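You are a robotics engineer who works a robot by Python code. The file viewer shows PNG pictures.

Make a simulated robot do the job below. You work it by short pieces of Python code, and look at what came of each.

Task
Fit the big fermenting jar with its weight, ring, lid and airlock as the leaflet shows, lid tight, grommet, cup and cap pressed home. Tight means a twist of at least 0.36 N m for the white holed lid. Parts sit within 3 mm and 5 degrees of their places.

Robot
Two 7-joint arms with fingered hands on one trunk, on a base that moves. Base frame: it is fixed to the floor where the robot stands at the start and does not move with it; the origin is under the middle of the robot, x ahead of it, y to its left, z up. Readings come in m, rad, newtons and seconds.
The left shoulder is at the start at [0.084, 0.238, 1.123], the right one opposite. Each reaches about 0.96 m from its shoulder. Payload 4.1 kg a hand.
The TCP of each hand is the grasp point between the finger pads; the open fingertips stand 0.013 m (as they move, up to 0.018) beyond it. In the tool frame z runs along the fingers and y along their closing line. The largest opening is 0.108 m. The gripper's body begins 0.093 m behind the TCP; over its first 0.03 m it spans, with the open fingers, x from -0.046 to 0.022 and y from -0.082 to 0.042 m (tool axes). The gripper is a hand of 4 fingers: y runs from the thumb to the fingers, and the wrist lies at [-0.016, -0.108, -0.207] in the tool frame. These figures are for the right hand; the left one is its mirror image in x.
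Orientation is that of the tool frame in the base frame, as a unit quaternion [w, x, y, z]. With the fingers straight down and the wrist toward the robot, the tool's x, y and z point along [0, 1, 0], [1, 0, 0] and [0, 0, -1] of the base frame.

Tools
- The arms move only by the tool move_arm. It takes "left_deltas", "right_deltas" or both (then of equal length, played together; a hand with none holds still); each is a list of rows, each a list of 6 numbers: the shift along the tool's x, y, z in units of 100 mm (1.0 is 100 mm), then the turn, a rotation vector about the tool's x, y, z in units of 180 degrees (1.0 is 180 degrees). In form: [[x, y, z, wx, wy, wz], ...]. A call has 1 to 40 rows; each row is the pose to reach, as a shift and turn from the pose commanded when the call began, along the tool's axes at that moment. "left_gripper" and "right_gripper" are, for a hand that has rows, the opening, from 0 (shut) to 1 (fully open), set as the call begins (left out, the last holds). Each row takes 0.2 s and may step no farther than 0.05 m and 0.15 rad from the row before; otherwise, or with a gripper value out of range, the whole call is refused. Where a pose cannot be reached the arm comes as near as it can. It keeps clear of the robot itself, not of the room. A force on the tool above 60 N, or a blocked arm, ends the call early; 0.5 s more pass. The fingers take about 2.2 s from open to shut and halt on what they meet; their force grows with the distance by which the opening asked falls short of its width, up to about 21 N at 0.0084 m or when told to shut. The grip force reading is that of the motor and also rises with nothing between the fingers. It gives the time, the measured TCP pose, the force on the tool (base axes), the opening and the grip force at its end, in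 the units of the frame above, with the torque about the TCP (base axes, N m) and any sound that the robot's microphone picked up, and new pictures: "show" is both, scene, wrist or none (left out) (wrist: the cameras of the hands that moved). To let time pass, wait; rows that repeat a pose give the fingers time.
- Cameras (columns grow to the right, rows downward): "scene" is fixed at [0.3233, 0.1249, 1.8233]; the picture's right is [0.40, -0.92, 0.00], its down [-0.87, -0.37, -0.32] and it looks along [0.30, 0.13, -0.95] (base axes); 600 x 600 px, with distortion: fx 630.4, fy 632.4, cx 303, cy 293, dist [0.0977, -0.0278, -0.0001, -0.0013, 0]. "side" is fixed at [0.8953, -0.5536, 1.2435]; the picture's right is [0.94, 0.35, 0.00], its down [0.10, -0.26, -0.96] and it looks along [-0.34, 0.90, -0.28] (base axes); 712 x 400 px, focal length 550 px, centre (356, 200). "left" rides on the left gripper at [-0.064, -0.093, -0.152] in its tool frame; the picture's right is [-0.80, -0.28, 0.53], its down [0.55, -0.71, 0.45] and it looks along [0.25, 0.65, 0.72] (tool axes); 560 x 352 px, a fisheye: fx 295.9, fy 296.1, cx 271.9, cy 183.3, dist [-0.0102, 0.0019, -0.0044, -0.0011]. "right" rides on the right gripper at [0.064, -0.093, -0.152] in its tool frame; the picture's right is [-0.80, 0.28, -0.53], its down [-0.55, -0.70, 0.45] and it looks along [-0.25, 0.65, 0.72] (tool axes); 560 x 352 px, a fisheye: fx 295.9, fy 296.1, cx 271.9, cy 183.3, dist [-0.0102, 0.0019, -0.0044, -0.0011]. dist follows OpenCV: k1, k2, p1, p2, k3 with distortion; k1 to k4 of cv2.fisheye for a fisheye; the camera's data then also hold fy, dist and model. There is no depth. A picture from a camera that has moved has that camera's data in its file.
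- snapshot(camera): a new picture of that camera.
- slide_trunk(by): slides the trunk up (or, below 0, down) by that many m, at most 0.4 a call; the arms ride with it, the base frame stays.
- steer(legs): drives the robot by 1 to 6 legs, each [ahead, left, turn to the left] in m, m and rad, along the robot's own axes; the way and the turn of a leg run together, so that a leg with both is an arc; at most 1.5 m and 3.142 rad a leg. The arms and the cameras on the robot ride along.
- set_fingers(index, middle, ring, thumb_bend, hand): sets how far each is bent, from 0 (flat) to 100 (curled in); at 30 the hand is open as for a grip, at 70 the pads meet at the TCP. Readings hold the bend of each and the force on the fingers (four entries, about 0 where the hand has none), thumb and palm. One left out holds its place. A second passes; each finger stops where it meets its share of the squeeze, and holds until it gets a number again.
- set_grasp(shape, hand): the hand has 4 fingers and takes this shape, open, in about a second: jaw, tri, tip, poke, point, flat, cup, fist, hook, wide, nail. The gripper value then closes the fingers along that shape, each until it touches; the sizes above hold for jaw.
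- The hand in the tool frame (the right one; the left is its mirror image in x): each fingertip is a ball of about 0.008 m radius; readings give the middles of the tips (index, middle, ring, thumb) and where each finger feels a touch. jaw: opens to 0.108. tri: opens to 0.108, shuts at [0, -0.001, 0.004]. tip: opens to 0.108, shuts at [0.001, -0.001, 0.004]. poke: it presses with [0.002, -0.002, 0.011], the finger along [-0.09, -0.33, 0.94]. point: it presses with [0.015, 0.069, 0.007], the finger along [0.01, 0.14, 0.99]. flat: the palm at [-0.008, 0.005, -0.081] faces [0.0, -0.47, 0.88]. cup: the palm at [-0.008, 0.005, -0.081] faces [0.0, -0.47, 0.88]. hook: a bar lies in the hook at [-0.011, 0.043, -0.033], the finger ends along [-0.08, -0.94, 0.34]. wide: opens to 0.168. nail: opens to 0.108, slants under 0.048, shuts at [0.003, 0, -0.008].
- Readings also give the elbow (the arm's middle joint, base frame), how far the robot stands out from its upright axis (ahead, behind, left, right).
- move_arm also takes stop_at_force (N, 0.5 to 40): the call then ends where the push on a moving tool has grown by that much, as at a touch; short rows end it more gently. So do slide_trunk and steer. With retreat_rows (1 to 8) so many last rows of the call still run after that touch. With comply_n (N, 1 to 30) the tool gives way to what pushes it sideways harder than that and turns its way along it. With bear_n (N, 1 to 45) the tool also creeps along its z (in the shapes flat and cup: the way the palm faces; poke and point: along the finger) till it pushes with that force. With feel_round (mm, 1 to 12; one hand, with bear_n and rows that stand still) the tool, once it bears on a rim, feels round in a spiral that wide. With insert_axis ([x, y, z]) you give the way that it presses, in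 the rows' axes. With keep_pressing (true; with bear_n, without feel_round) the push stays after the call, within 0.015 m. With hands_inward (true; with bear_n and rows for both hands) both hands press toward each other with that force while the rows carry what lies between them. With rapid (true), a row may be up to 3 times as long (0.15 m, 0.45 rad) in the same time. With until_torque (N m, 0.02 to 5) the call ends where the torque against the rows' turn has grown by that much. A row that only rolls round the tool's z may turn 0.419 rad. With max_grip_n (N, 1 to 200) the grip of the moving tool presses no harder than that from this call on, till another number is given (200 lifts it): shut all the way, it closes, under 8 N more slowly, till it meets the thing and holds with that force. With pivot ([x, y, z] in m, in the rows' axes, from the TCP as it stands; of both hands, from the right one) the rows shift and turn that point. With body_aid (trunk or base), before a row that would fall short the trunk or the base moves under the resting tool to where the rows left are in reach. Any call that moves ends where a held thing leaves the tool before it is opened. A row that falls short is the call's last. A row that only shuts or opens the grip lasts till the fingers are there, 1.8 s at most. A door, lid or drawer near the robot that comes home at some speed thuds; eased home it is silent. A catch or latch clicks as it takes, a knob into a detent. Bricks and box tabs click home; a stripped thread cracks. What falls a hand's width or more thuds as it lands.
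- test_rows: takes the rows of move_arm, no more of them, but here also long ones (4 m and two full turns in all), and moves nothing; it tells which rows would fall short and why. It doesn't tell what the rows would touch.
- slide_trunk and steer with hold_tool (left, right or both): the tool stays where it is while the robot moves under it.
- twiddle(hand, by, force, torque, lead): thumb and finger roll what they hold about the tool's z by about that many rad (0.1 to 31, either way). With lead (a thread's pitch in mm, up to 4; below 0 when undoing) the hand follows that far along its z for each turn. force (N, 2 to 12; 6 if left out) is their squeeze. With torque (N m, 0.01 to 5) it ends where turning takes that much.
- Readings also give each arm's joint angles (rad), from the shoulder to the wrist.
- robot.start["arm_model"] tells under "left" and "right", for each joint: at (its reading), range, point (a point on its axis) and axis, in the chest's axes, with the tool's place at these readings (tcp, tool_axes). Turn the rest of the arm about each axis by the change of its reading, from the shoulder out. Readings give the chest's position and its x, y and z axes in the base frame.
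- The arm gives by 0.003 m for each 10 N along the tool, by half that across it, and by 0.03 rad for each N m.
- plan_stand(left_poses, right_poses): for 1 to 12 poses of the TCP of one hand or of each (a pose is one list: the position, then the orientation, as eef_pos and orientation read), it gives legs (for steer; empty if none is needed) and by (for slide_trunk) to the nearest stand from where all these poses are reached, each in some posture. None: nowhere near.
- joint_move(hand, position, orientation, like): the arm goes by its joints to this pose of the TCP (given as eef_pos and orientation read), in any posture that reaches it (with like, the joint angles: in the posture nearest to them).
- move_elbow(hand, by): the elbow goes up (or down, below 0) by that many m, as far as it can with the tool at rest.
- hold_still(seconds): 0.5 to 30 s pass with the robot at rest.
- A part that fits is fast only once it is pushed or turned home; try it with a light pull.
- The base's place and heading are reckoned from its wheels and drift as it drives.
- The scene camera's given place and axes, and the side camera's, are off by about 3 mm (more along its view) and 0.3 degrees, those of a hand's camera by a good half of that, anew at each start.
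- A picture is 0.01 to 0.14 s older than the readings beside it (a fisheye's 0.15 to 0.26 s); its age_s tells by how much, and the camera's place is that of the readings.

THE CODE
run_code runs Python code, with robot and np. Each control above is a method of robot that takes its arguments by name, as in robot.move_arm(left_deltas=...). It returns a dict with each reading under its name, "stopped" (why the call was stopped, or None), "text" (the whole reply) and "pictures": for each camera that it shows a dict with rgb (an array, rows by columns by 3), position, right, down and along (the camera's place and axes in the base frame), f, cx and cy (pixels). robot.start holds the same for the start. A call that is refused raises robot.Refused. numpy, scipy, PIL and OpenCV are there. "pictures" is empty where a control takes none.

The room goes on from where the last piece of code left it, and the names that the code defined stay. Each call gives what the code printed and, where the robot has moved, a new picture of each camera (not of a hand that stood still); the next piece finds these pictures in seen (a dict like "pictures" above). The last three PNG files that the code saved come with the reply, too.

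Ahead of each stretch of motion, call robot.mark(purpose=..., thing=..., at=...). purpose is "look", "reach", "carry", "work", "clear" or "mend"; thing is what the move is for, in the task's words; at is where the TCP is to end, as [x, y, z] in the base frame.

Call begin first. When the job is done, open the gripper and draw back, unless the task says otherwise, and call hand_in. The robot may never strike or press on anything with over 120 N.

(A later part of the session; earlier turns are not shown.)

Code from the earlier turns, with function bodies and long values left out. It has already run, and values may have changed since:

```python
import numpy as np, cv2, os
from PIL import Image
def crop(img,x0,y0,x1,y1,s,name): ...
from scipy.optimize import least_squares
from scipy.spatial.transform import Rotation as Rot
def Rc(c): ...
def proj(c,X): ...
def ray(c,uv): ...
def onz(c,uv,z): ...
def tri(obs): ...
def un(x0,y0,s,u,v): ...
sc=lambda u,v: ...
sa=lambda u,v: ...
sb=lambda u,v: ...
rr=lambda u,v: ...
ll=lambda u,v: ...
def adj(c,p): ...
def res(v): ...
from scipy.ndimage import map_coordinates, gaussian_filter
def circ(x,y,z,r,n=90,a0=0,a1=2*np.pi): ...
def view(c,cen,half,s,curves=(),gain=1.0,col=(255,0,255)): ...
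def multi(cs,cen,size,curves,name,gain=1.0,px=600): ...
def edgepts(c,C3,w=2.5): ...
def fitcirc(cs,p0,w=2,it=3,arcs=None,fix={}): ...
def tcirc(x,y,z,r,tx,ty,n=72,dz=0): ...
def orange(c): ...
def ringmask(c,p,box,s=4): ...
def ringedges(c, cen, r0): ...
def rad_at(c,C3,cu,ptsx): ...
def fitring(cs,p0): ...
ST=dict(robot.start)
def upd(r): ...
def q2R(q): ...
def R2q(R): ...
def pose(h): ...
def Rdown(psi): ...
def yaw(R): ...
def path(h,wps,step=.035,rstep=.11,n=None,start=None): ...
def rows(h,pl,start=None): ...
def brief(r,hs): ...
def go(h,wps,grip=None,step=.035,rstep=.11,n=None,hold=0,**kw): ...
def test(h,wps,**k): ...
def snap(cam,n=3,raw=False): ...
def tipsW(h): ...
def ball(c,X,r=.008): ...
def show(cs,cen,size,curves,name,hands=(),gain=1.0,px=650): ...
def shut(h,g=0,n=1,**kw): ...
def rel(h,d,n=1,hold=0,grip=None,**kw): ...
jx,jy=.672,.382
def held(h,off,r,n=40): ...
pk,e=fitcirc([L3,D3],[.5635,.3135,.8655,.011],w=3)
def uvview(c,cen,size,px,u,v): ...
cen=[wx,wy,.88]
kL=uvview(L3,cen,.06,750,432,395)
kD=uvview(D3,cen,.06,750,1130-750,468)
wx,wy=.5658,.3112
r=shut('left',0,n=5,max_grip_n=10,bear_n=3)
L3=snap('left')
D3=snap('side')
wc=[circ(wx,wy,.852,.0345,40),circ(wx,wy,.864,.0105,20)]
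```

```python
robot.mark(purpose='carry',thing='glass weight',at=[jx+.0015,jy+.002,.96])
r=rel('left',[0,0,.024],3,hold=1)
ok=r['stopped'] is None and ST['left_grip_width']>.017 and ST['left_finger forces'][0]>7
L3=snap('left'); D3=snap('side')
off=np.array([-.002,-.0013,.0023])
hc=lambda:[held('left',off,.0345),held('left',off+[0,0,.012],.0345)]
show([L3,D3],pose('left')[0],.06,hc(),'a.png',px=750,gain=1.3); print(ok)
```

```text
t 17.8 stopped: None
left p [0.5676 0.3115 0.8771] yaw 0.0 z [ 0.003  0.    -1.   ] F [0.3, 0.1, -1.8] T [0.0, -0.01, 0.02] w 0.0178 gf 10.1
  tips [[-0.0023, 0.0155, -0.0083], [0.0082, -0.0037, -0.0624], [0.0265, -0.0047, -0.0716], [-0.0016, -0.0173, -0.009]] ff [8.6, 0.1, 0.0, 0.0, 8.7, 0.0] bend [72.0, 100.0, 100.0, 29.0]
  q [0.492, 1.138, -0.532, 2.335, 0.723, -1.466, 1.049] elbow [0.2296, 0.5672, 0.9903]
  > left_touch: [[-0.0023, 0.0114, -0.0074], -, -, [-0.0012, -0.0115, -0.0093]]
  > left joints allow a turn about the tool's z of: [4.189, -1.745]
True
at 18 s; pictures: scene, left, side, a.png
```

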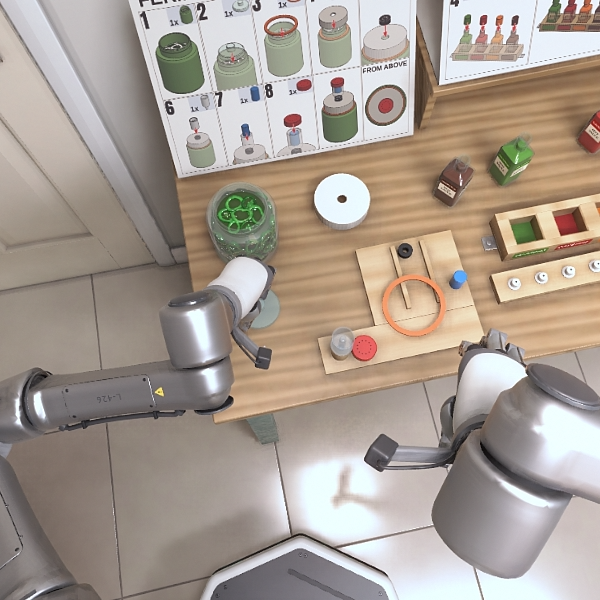

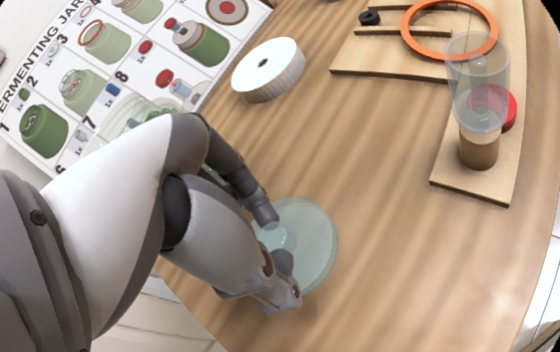

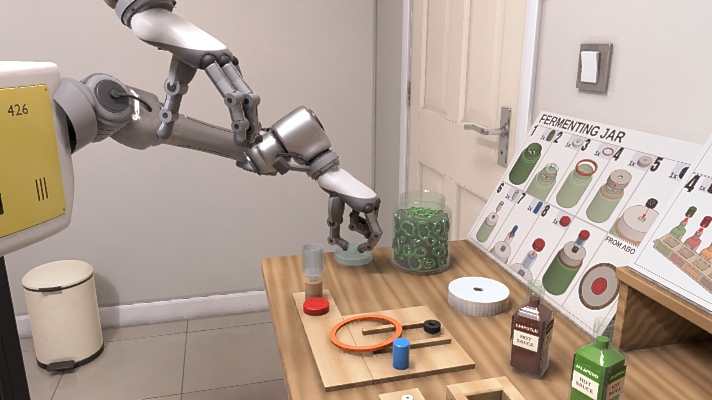

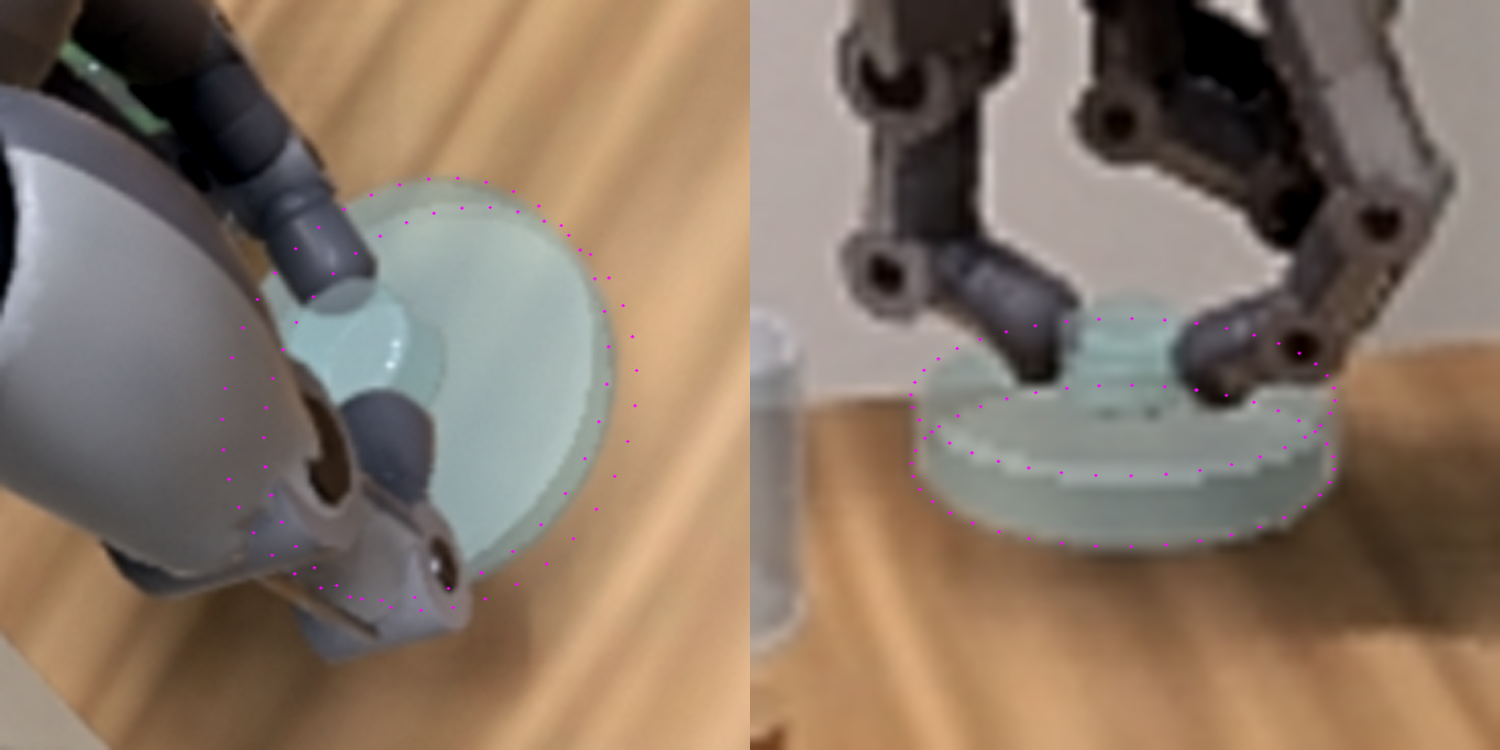

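```python
off=np.array([-.0005,-.0005,.0023])
p,R=pose('left')
r=go('left',[([p[0]+.012,p[1]+.008,.975],None),([.625,.352,1.008],None),([jx+.0005,jy+.0005,.992],Rdown(0))],step=.022)
L3=snap('left'); D3=snap('side')
jc=[circ(jx,jy,.9675,.0415,50),circ(jx,jy,.9675,.0375,50)]
show([L3,D3],[jx,jy,.975],.065,jc+hc(),'a.png',px=750,gain=1.5)
show([L3,D3],[jx,jy,.975],.065,[],'b.png',px=750,gain=1.5)
```

```text
t 20.9 stopped: None
left p [0.6757 0.385  0.9926] yaw 0.0 z [ 0.  0. -1.] F [-0.4, 0.3, -2.2] T [0.04, 0.02, -0.01] w 0.0173 gf 10.1
  tips [[-0.0023, 0.0155, -0.0083], [0.0082, -0.0037, -0.0624], [0.0265, -0.0047, -0.0716], [-0.0016, -0.0173, -0.009]] ff [8.9, 0.0, 0.1, 0.1, 9.0, 0.1] bend [71.0, 100.0, 100.0, 29.0]
  q [0.806, 1.166, -0.454, 1.939, 1.028, -1.478, 0.747] elbow [0.2901, 0.5543, 1.0595]
  > left_touch: [[-0.0035, 0.011, -0.0082], -, -, [0.0, -0.0112, -0.0091]]
  > left joints allow a turn about the tool's z of: [2.443, -2.793]
at 21 s; pictures: scene, left, side, a.png, b.png
```

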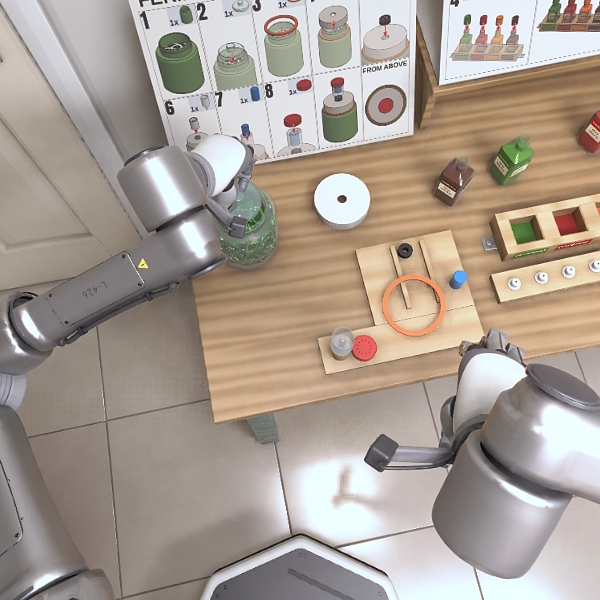

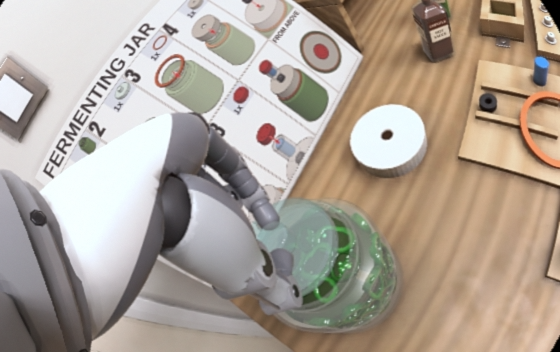

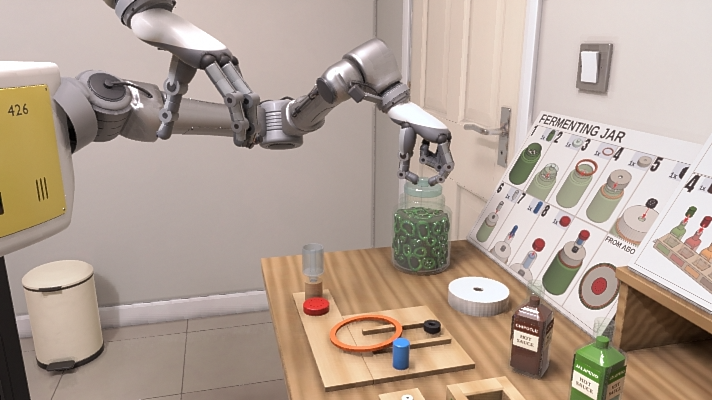

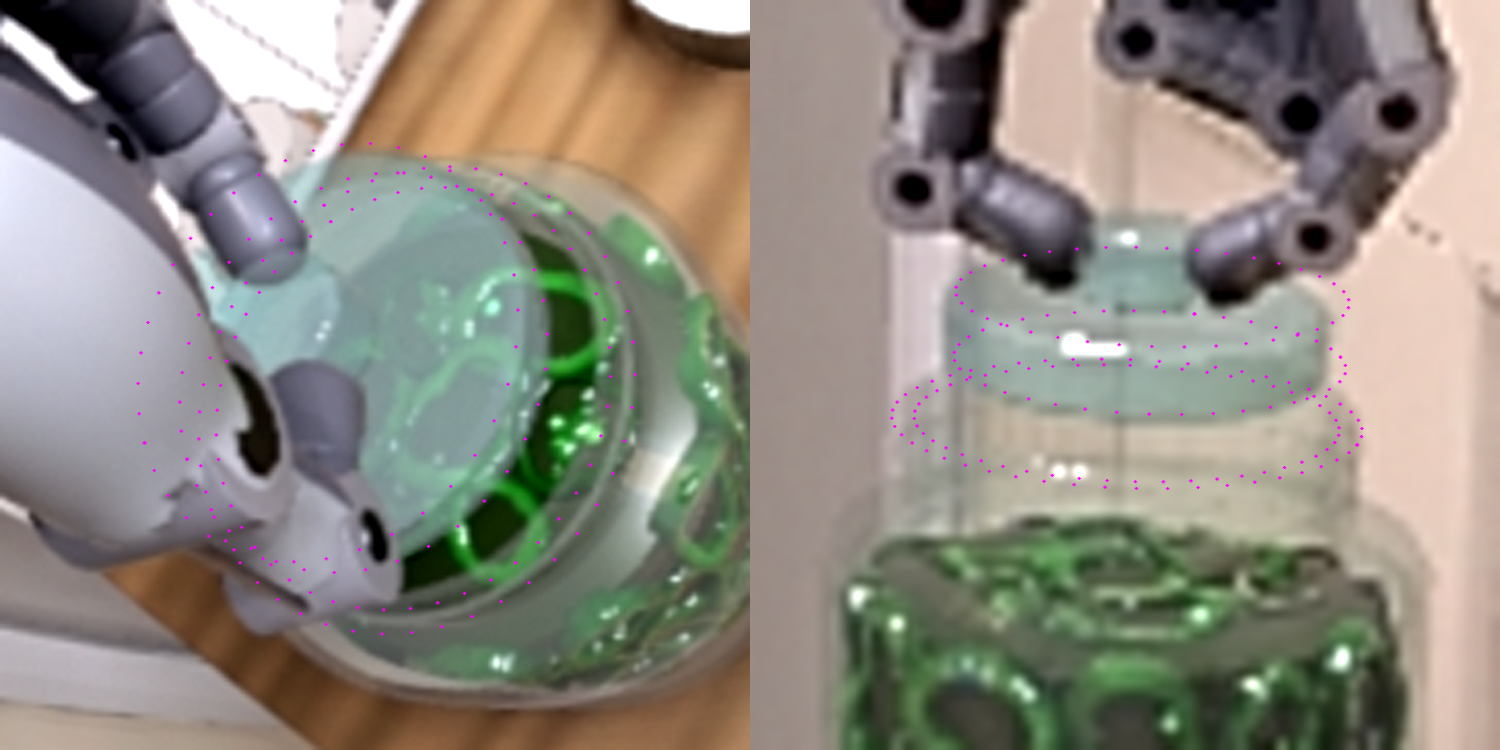

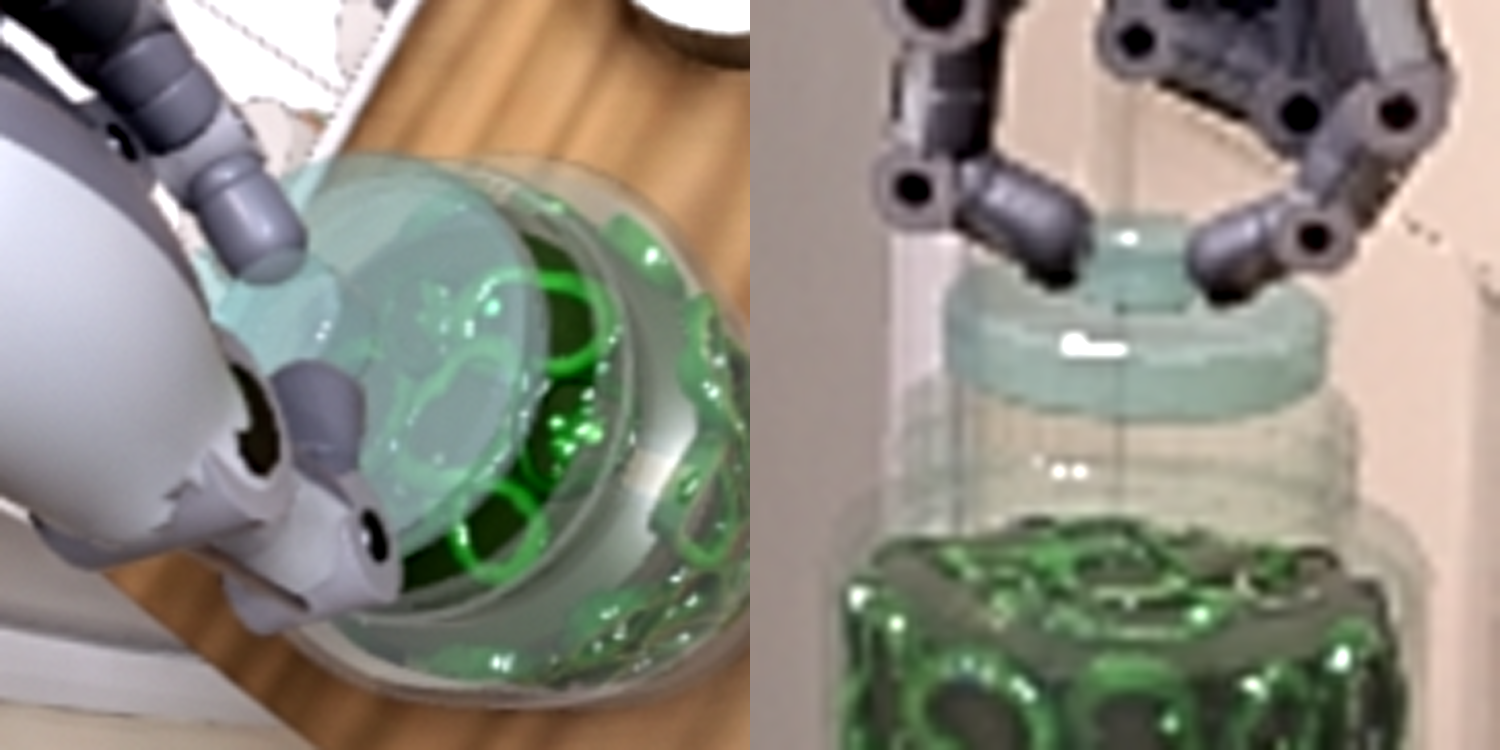

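```python
def shiftc(c,d):
    c2=dict(c); c2['position']=np.asarray(c['position'])+d; return c2
def seg(a,b,n=25): return np.linspace(a,b,n)
def locate(c,curves,w=4,it=4,rot=False):
    v=np.zeros(6)
    def mk(v):
        c2=shiftc(c,v[:3]); R=Rc(c)@Rot.from_rotvec(v[3:]).as_matrix().T; c2['right'],c2['down'],c2['along']=R; return c2
    H,W=c['rgb'].shape[:2]
    for k in range(it):
        E=[edgepts(mk(v),C,w) for C in curves]
        def f(q):
            c2=mk(q); return np.concatenate([(((proj(c2,C)-e[0])*e[1]).sum(1))*((e[0][:,0]>3)&(e[0][:,0]<W-4)&(e[0][:,1]>3)&(e[0][:,1]<H-4)) for C,e in zip(curves,E)]+[q[:3]/.01,q[3:]/(.005 if rot else 1e-5)])
        s=least_squares(f,v,loss='cauchy',f_scale=.4,x_scale=.001); v=s.x; w=max(1.3,w*.6)
    return mk(v),v,np.median(abs(s.fun))
lidC=circ(.798,.2613,.8627,.0472,80); holeC=circ(.7978,.2612,.8627,.007,16); blueC=circ(.7358,.0358,.8799,.0104,20)
L4,v,e=locate(L3,[lidC,holeC,blueC]); print(v.round(4),e)
print('rim',fitcirc([L4],[jx,jy,.9675,.0415],w=1.5,arcs=[(np.radians(160),np.radians(330))],fix={2:.9675,3:.0415}))
p,R=pose('left'); pt=p+v[:3]; print('true tcp',pt)
wcen=pt+R@off
print('wt',fitcirc([L4,D3],[wcen[0],wcen[1],wcen[2]-.012,.034],w=2,arcs=[(np.radians(200),np.radians(320)),(np.radians(200),np.radians(380))],fix={3:.034}))
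show([L4,D3],[jx,jy,.975],.065,jc+[circ(*wcen,.034,40),circ(*(wcen-[0,0,.012]),.034,40)],'a.png',px=750,gain=1.5)
```

```text
[-0.0022 -0.001   0.0005 -0.      0.      0.    ] 0.10918082893289367
rim (array([0.6723, 0.3817, 0.9675, 0.0415]), np.float64(0.53))
true tcp [0.67352602 0.38399341 0.99310696]
wt (array([0.6737, 0.3829, 0.9768, 0.034 ]), np.float64(0.29))
at 21 s; pictures: a.png
```

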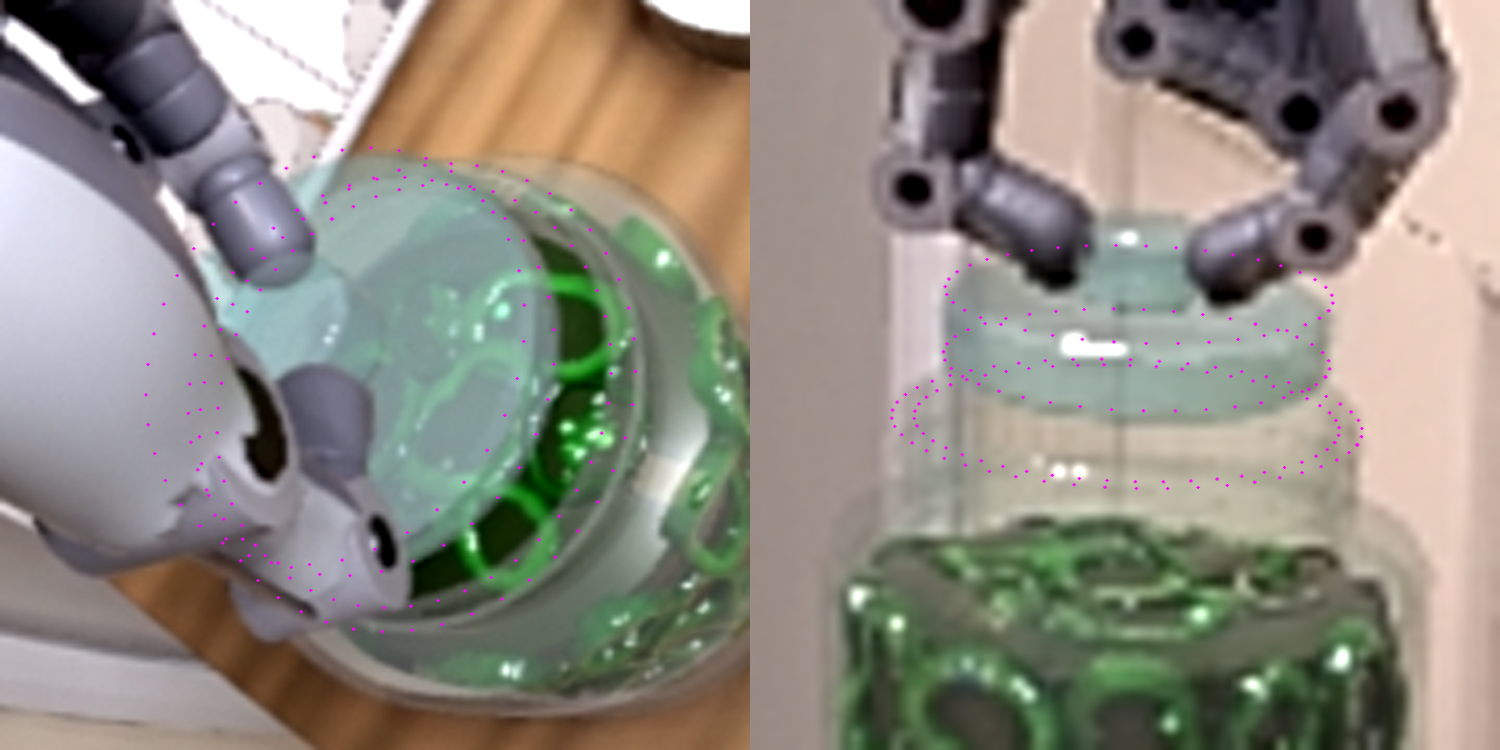

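```python
def relp(h,ds,hold=0,grip=None,**kw):
    p,R=pose(h); rw=[np.r_[R.T@np.array(d[:3],float)*10,(R.T@np.array(d[3:],float)/np.pi if len(d)>3 else np.zeros(3))].tolist() for d in ds]; rw+=[rw[-1]]*hold
    a={h+'_deltas':rw}
    if grip is not None:a[h+'_gripper']=grip
    r=upd(robot.move_arm(**a,**kw)); brief(r,[h]); return r
dz=[.005,.01,.015,.02,.025,.029,.032,.034,.036,.038,.040,.042]
r=relp('left',[[-.0013,-.0014,-z] for z in dz],stop_at_force=2.5)
L3=snap('left'); D3=snap('side')
show([L3,D3],[jx,jy,.96],.065,[],'b.png',px=750,gain=1.5)
```

```text
t 22.9 stopped: stopped in row 8 (left hand): the force on the tool changed by as much as was asked; the commanded pose now lies on the row's line, as far along as the tool got
left p [0.6726 0.3811 0.9644] yaw 0.0 z [ 0.  0. -1.] F [-0.1, 0.3, -0.6] T [0.02, 0.02, -0.03] w 0.0181 gf 9.7
  tips [[-0.0021, 0.0161, -0.0077], [0.0082, -0.0037, -0.0624], [0.0265, -0.0047, -0.0716], [-0.0016, -0.0173, -0.009]] ff [8.7, 0.1, 0.1, 0.0, 9.2, 0.0] bend [71.0, 100.0, 100.0, 29.0]
  q [0.754, 1.152, -0.466, 1.957, 0.981, -1.443, 0.764] elbow [0.2858, 0.5527, 1.0419]
  > left_touch: [[-0.0013, 0.0114, -0.008], -, -, [-0.0007, -0.0122, -0.0085]]
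  > left joints allow a turn about the tool's z of: [3.316, -2.793]
  > stopped in row 8 (left hand): the force on the tool changed by as much as was asked; the commanded pose now lies on the row's line, as far along as the tool got
at 23 s; pictures: scene, left, side, b.png
```

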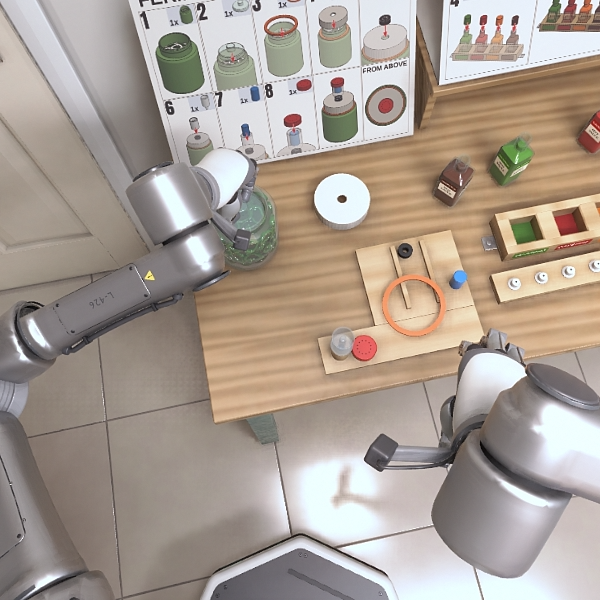

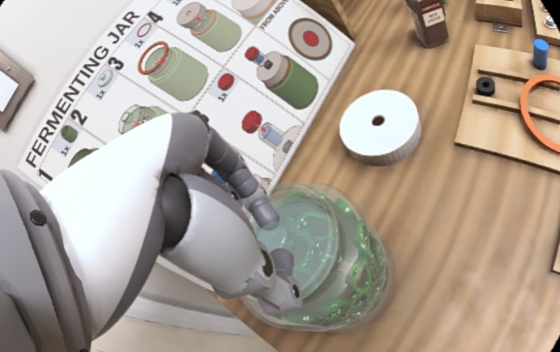

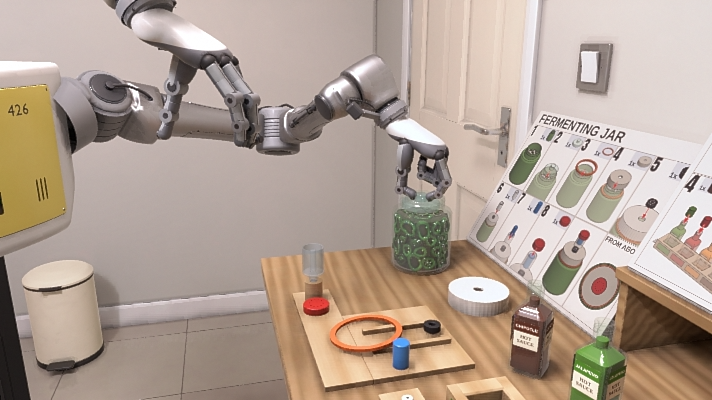

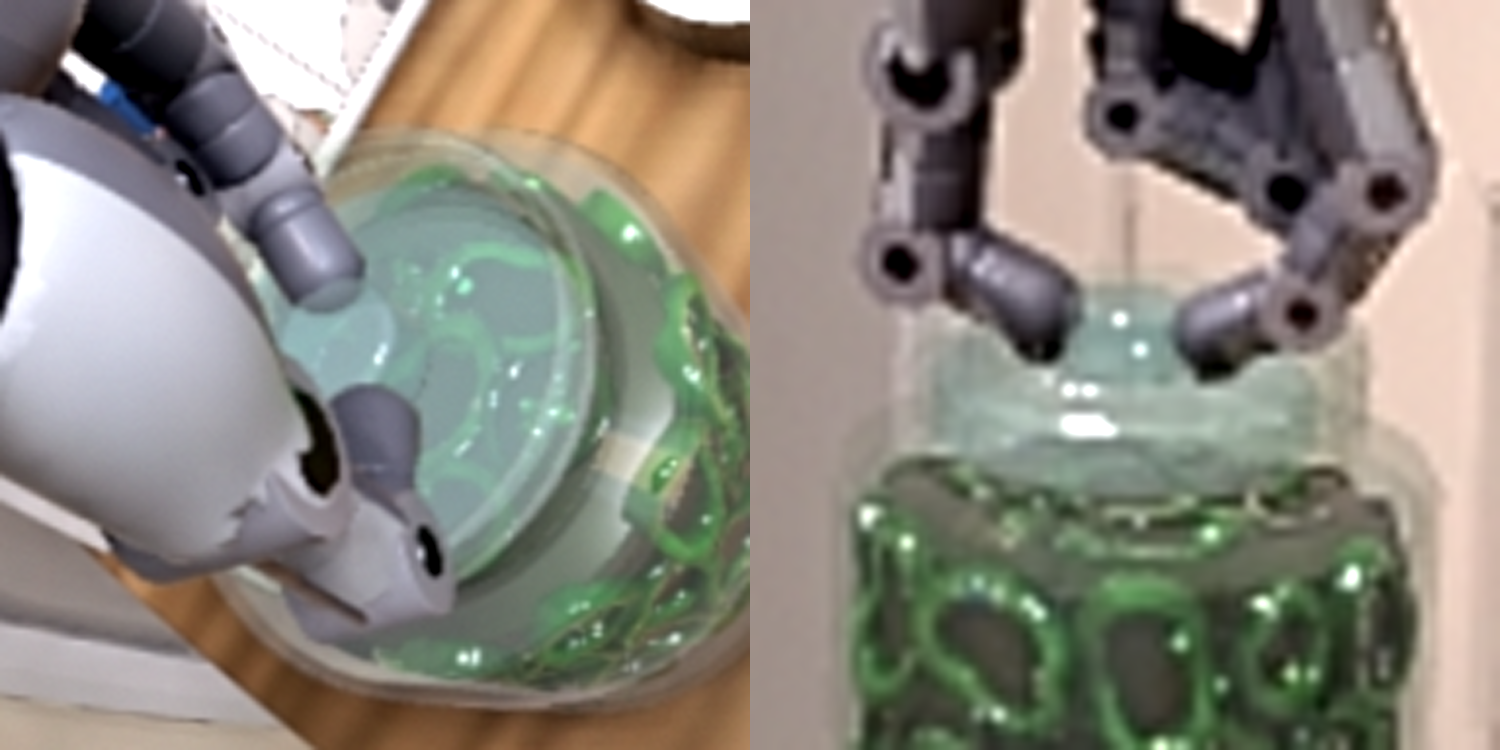

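```python
robot.mark(purpose='clear',thing='glass weight',at=[jx,jy,1.0])
r=shut('left',.030/.108,n=1)
r=relp('left',[[0,0,.004],[0,0,.015],[0,0,.03],[0,0,.04]])
L3=snap('left'); D3=snap('side')
L4,v,e=locate(L3,[lidC,holeC,blueC]); print(v.round(4),e)
show([L4,D3],[jx,jy,.95],.065,[],'b.png',px=750,gain=1.5)
show([L4,D3],[jx,jy,.95],.065,[circ(jx,jy,.95,.034,40),circ(jx,jy,.962,.0105,20),circ(jx,jy,.9675,.0415,40)],'a.png',px=750,gain=1.5)
```

```text
t 24.2 stopped: None
left p [0.672  0.3813 0.9659] yaw -0.1 z [-0.003  0.    -1.   ] F [2.2, -1.0, 3.1] T [0.03, 0.11, -0.01] w 0.0303 gf 0.0
  tips [[-0.0027, 0.0212, -0.0079], [0.0082, -0.0037, -0.0624], [0.0265, -0.0047, -0.0716], [0.0001, -0.0234, -0.0092]] ff [0.0, 0.0, 0.0, 0.1, 3.6, 0.0] bend [70.0, 100.0, 100.0, 31.0]
  q [0.757, 1.15, -0.466, 1.957, 0.984, -1.447, 0.764] elbow [0.2873, 0.5512, 1.0423]
  > left_mean force: [1.33, -0.05, 1.05]
  > left_touch: [-, -, -, [0.0029, -0.0372, -0.0062]]
  > right_mean force: [-0.08, -0.05, -0.02]
  > left joints allow a turn about the tool's z of: [3.316, -2.793]
t 25.5 stopped: None
left p [0.6714 0.3803 1.0048] yaw -0.1 z [-0.001  0.001 -1.   ] F [0.2, -0.3, 0.3] T [0.01, 0.01, -0.01] w 0.0305 gf 0.1
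  tips [[-0.0006, 0.0235, -0.0068], [0.0094, -0.0045, -0.0518], [0.0274, -0.0078, -0.0603], [0.0002, -0.023, -0.0095]] ff [0.1, 0.0, 0.0, 0.1, 0.0, 0.0] bend [67.0, 93.0, 95.0, 30.0]
  q [0.827, 1.168, -0.445, 1.946, 1.044, -1.504, 0.756] elbow [0.2938, 0.5522, 1.0614]
  > left joints allow a turn about the tool's z of: [2.443, -2.793]
[-0.0013 -0.0018 -0.0001  0.     -0.     -0.    ] 0.1117822400292875
at 25 s; pictures: scene, left, side, b.png, a.png
```

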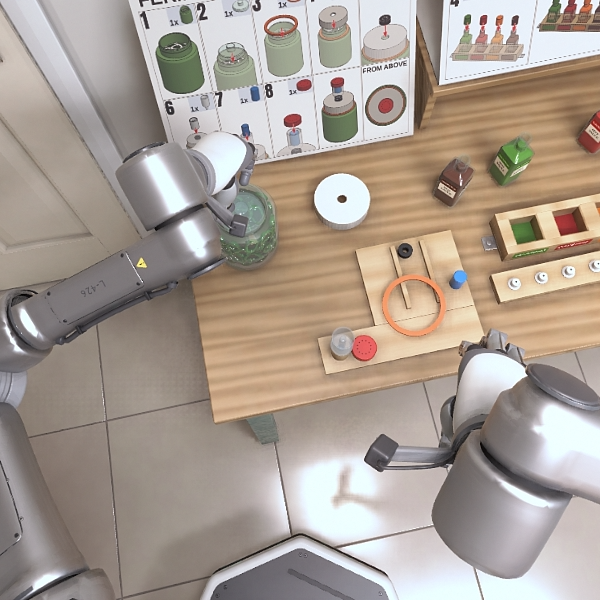

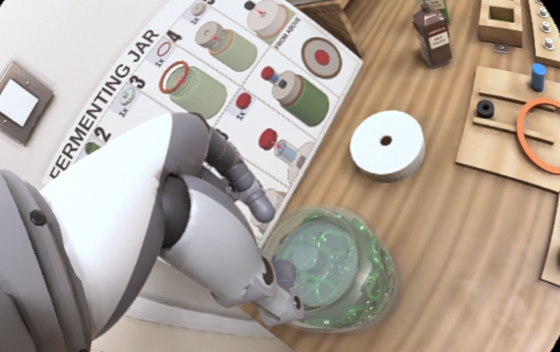

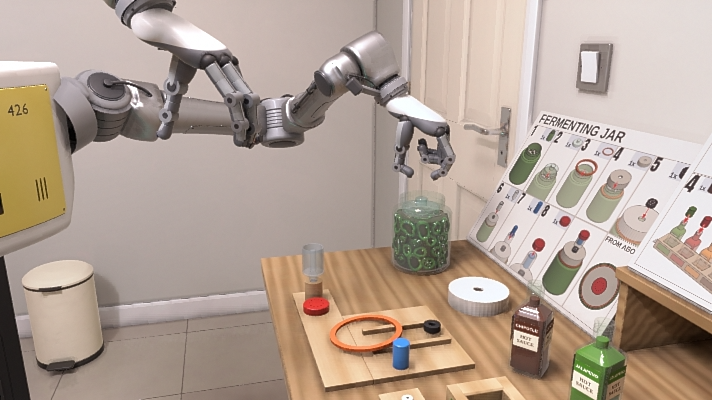

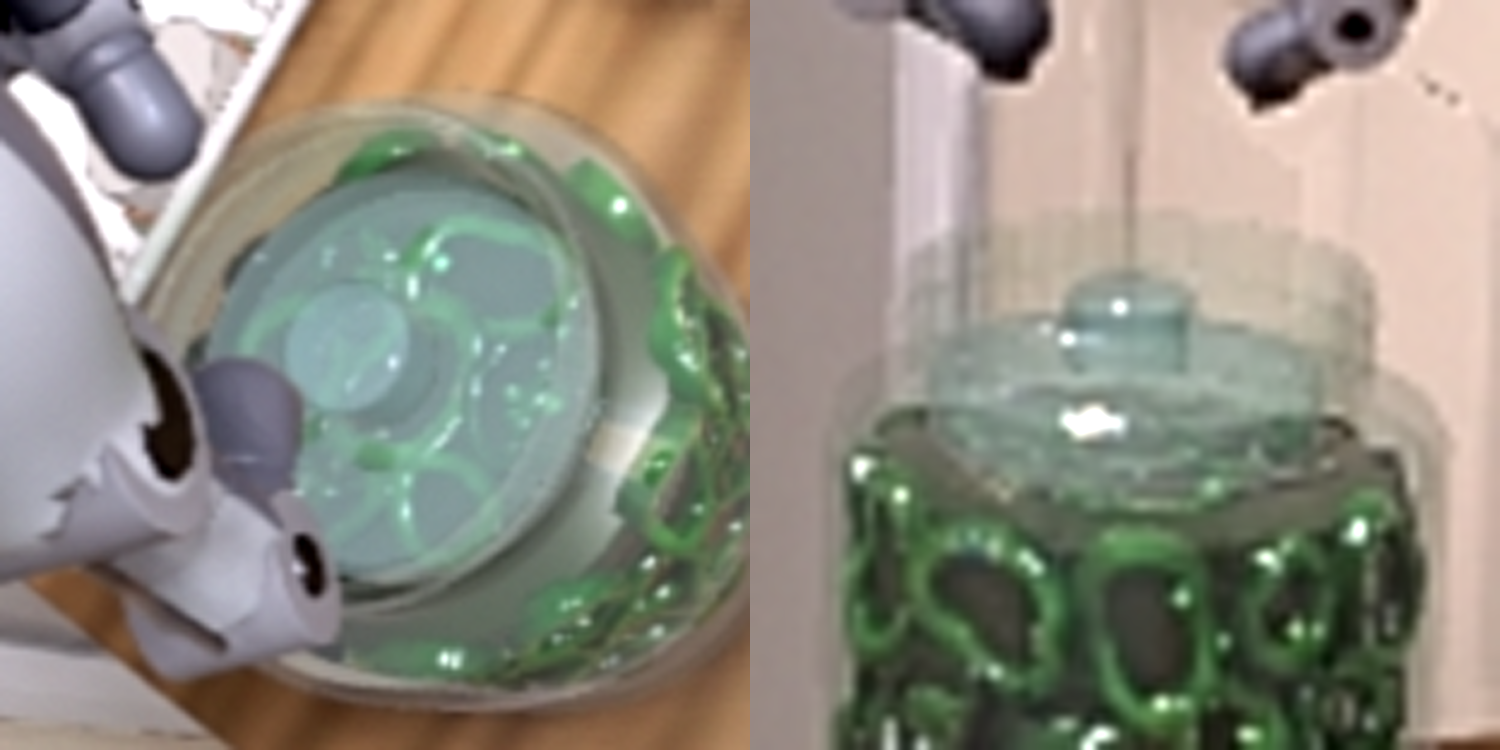

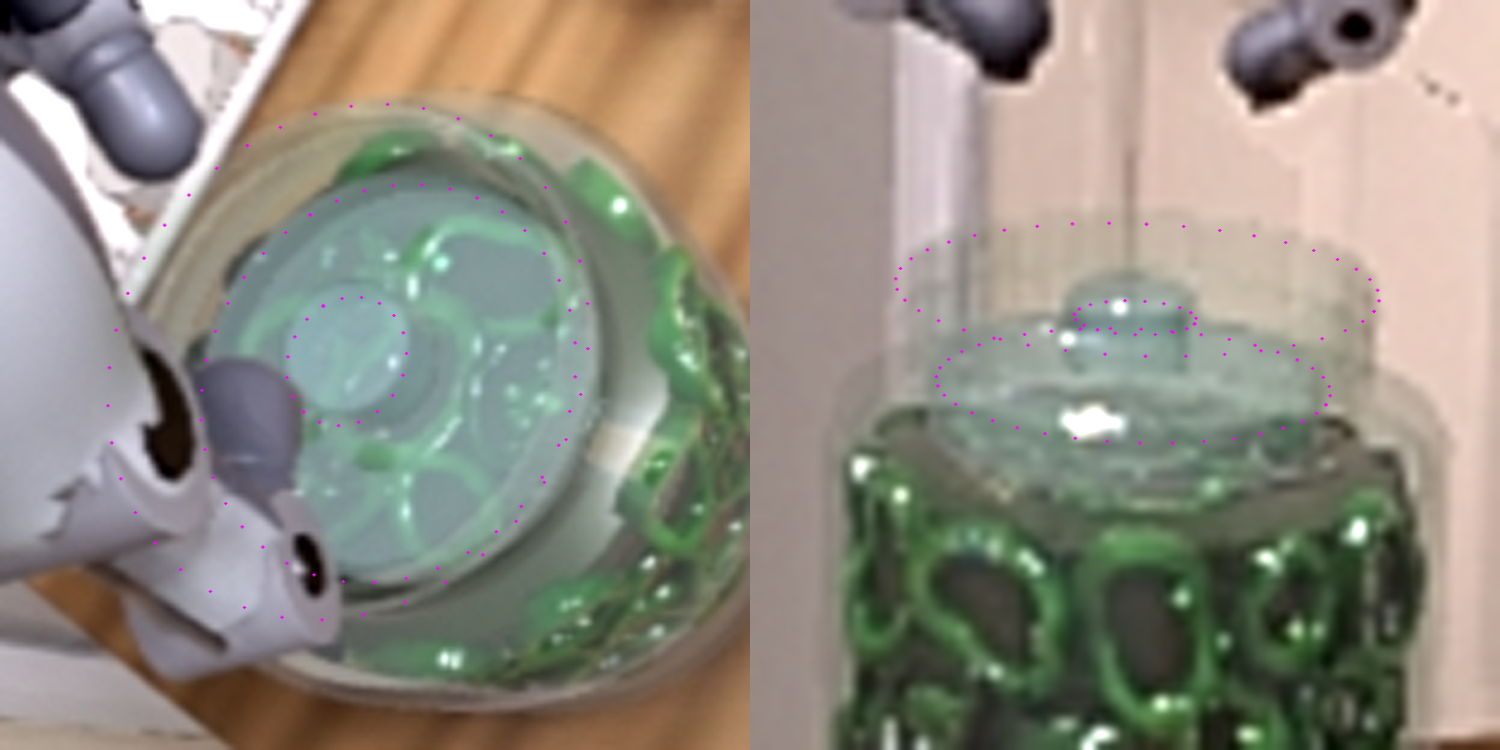

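```python
cen=[jx,jy,.95]
kL=uvview(L4,cen,.065,750,346,347); kD=uvview(D3,cen,.065,750,1128-750,297)
K,e=tri([(L4,kL),(D3,kD)]); print(K,e)
print('knob',fitcirc([L4],[K[0],K[1],K[2],.0105],w=1.5,fix={2:K[2]}))
D5=snap('side',8); S5=snap('scene',8)
def prof(c,z,name,cen=(jx,jy)):
    # brightness profile across the jar as seen by c, at height z
    o=np.array(c['position']); d=np.r_[np.array(cen)-o[:2],0]; d/=np.linalg.norm(d); u=np.array([d[1],-d[0],0])
    s=np.arange(-.065,.065,.0002); out=[]
    for zz in z:
        uv=proj(c,np.r_[cen,zz]+np.outer(s,u)); out.append(np.stack([map_coordinates(c['rgb'][...,k].astype(float),[uv[:,1],uv[:,0]],order=3) for k in range(3)],-1))
    v=np.mean(out,0); g=np.linalg.norm(np.gradient(v,axis=0),axis=1)
    from scipy.signal import find_peaks
    pk,_=find_peaks(g,height=.35); print(name,'u',u.round(3),[(round(s[i]*1000,1),round(g[i],1)) for i in pk])
prof(D5,np.arange(.955,.966,.001),'neck')
prof(D5,np.arange(.945,.952,.001),'disc')
prof(D5,np.arange(.855,.875,.001),'body low')
prof(D5,np.arange(.90,.935,.001),'body hi')
# top-down rectified views from the hand camera
def rect(c,z,cen=(jx,jy),half=.06,n=720):
    s=np.linspace(-half,half,n); Yg,Xg=np.meshgrid(cen[1]-s,cen[0]-s); uv=proj(c,np.c_[Xg.ravel(),Yg.ravel(),np.full(n*n,z)]).astype(np.float32).reshape(n,n,2)
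    return cv2.remap(c['rgb'],uv[...,0],uv[...,1],cv2.INTER_CUBIC)
def rectv(c,z,rs,cen=(jx,jy),half=.06,n=720,gain=1.5):
    im=rect(c,z,cen,half,n).astype(float); im=np.clip((im-im.mean((0,1)))*gain+im.mean((0,1)),0,255).astype(np.uint8).copy()
    for r_ in rs:
        for a in np.linspace(0,2*np.pi,60): cv2.circle(im,(int((n-1)/2+r_/half*n/2*np.cos(a)+.5),int((n-1)/2+r_/half*n/2*np.sin(a)+.5)),1,(255,0,255),-1)
    return im
Image.fromarray(np.hstack([rectv(L4,.9675,[.0375,.0415]),rectv(L4,.953,[.034,.0105])])).save('a.png')
```

```text
[0.67152087 0.37941569 0.96640437] [[0.2, 0.2], [0.1, -0.1]]
knob (array([0.6719, 0.3795, 0.9664, 0.0104]), np.float64(0.21))
neck u [0.973 0.233 0.   ] [(np.float64(-42.6), np.float64(2.4)), (np.float64(-39.6), np.float64(2.3)), (np.float64(-37.6), np.float64(0.4)), (np.float64(-36.0), np.float64(0.9)), (np.float64(-34.0), np.float64(1.4)), (np.float64(-31.0), np.float64(2.9)), (np.float64(-28.6), np.float64(2.9)), (np.float64(-26.8), np.float64(1.3)), (np.float64(-24.6), np.float64(1.5)), (np.float64(-19.8), np.float64(0.8)), (np.float64(-16.0), np.float64(1.3)), (np.float64(-13.8), np.float64(1.3)), (np.float64(-10.8), np.float64(2.8)), (np.float64(-8.4), np.float64(2.1)), (np.float64(-5.8), np.float64(1.2)), (np.float64(-3.8), np.float64(3.8)), (np.float64(-1.6), np.float64(4.5)), (np.float64(0.4), np.float64(1.5)), (np.float64(2.6), np.float64(0.6)), (np.float64(6.8), np.float64(2.5)), (np.float64(9.4), np.float64(4.2)), (np.float64(24.4), np.float64(0.4)), (np.float64(26.6), np.float64(0.6)), (np.float64(28.8), np.float64(0.6)), (np.float64(34.2), np.float64(1.5)), (np.float64(37.2), np.float64(1.6)), (np.float64(39.0), np.float64(2.0)), (np.float64(41.2), np.float64(7.4)), (np.float64(43.8), np.float64(0.5)), (np.float64(57.8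), np.float64(0.5)), (np.float64(60.8), np.float64(2.8))]
disc u [0.973 0.233 0.   ] [(np.float64(-50.8), np.float64(0.5)), (np.float64(-45.4), np.float64(0.5)), (np.float64(-42.8), np.float64(2.5)), (np.float64(-39.2), np.float64(0.8)), (np.float64(-35.8), np.float64(2.3)), (np.float64(-33.2), np.float64(1.2)), (np.float64(-30.6), np.float64(0.5)), (np.float64(-28.4), np.float64(1.7)), (np.float64(-26.0), np.float64(0.6)), (np.float64(-23.2), np.float64(1.7)), (np.float64(-20.8), np.float64(1.5)), (np.float64(-17.6), np.float64(0.8)), (np.float64(-12.2), np.float64(1.4)), (np.float64(-10.2), np.float64(1.5)), (np.float64(-8.0), np.float64(2.7)), (np.float64(-4.6), np.float64(3.1)), (np.float64(5.6), np.float64(0.6)), (np.float64(7.6), np.float64(0.5)), (np.float64(9.4), np.float64(0.5)), (np.float64(11.2), np.float64(0.5)), (np.float64(13.2), np.float64(0.7)), (np.float64(18.4), np.float64(1.0)), (np.float64(20.8), np.float64(0.7)), (np.float64(25.2), np.float64(1.1)), (np.float64(27.4), np.float64(0.6)), (np.float64(30.4), np.float64(2.4)), (np.float64(33.0), np.float64(2.4)), (np.float64(35.4), np.float64(0.6)), (np.float64(38.2), np.float64(2.0)), (np.float64(41.4), np.float64(1.5)), (np.float64(47.4), np.float64(0.7)), (np.float64(52.2), np.float64(2.1)), (np.float64(57.4), np.float64(0.4)), (np.float64(60.6), np.float64(1.8))]
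body low u [0.973 0.233 0.   ] [(np.float64(-59.4), np.float64(0.4)), (np.float64(-54.4), np.float64(2.1)), (np.float64(-52.0), np.float64(3.0)), (np.float64(-48.4), np.float64(2.9)), (np.float64(-45.0), np.float64(1.6)), (np.float64(-43.0), np.float64(2.4)), (np.float64(-41.0), np.float64(3.4)), (np.float64(-38.6), np.float64(3.8)), (np.float64(-35.4), np.float64(0.5)), (np.float64(-31.8), np.float64(3.1)), (np.float64(-27.8), np.float64(1.5)), (np.float64(-25.0), np.float64(1.2)), (np.float64(-22.6), np.float64(7.6)), (np.float64(-20.2), np.float64(6.0)), (np.float64(-18.4), np.float64(1.3)), (np.float64(-16.6), np.float64(3.1)), (np.float64(-14.6), np.float64(0.5)), (np.float64(-11.4), np.float64(2.5)), (np.float64(-9.0), np.float64(1.0)), (np.float64(-6.8), np.float64(1.0)), (np.float64(-2.2), np.float64(0.4)), (np.float64(1.0), np.float64(0.8)), (np.float64(3.2), np.float64(3.1)), (np.float64(5.4), np.float64(2.6)), (np.float64(7.4), np.float64(2.0)), (np.float64(10.0), np.float64(2.0)), (np.float64(12.2), np.float64(2.1)), (np.float64(15.4), np.float64(0.7)), (np.float64(18.2), np.float64(1.4)), (np.float64(23.2), np.float64(2.5)), (np.float64(25.6), np.float64(1.2)), (np.float64(27.4), np.float64(1.2)), (np.float64(29.6), np.float64(2.5)), (np.float64(32.8), np.float64(6.1)), (np.float64(35.0), np.float64(5.5)), (np.float64(38.0), np.float64(0.4)), (np.float64(39.2), np.float64(0.4)), (np.float64(40.8), np.float64(0.6)), (np.float64(43.0), np.float64(2.7)), (np.float64(46.4), np.float64(2.7)), (np.float64(51.0), np.float64(8.9)), (np.float64(55.0), np.float64(5.5)), (np.float64(58.6), np.float64(0.4))]
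body hi u [0.973 0.233 0.   ] [(np.float64(-53.4), np.float64(1.8)), (np.float64(-51.6), np.float64(0.5)), (np.float64(-49.6), np.float64(4.7)), (np.float64(-44.8), np.float64(2.8)), (np.float64(-41.0), np.float64(3.1)), (np.float64(-38.4), np.float64(2.5)), (np.float64(-36.4), np.float64(1.1)), (np.float64(-34.4), np.float64(1.0)), (np.float64(-31.4), np.float64(0.9)), (np.float64(-28.0), np.float64(0.8)), (np.float64(-26.0), np.float64(0.8)), (np.float64(-23.8), np.float64(1.5)), (np.float64(-21.4), np.float64(0.9)), (np.float64(-16.4), np.float64(1.4)), (np.float64(-14.2), np.float64(0.5)), (np.float64(-11.2), np.float64(1.8)), (np.float64(-8.0), np.float64(1.1)), (np.float64(-1.2), np.float64(0.6)), (np.float64(1.0), np.float64(0.4)), (np.float64(3.2), np.float64(0.5)), (np.float64(6.6), np.float64(0.7)), (np.float64(9.0), np.float64(1.1)), (np.float64(11.0), np.float64(1.4)), (np.float64(13.0), np.float64(1.4)), (np.float64(15.2), np.float64(1.9)), (np.float64(17.0), np.float64(0.5)), (np.float64(18.6), np.float64(0.7)), (np.float64(22.8), np.float64(2.0)), (np.float64(25.8), np.float64(1.0)), (np.float64(27.0), np.float64(1.1)), (np.float64(29.2), np.float64(0.7)), (np.float64(31.0), np.float64(2.0)), (np.float64(32.8), np.float64(1.2)), (np.float64(35.0), np.float64(2.2)), (np.float64(38.8), np.float64(3.2)), (np.float64(42.0), np.float64(0.7)), (np.float64(43.8), np.float64(2.8)), (np.float64(46.4), np.float64(0.7)), (np.float64(50.8), np.float64(5.4)), (np.float64(51.2), np.float64(5.3)), (np.float64(55.6), np.float64(3.7)), (np.float64(61.4), np.float64(1.8))]
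at 25 s; pictures: a.png
```

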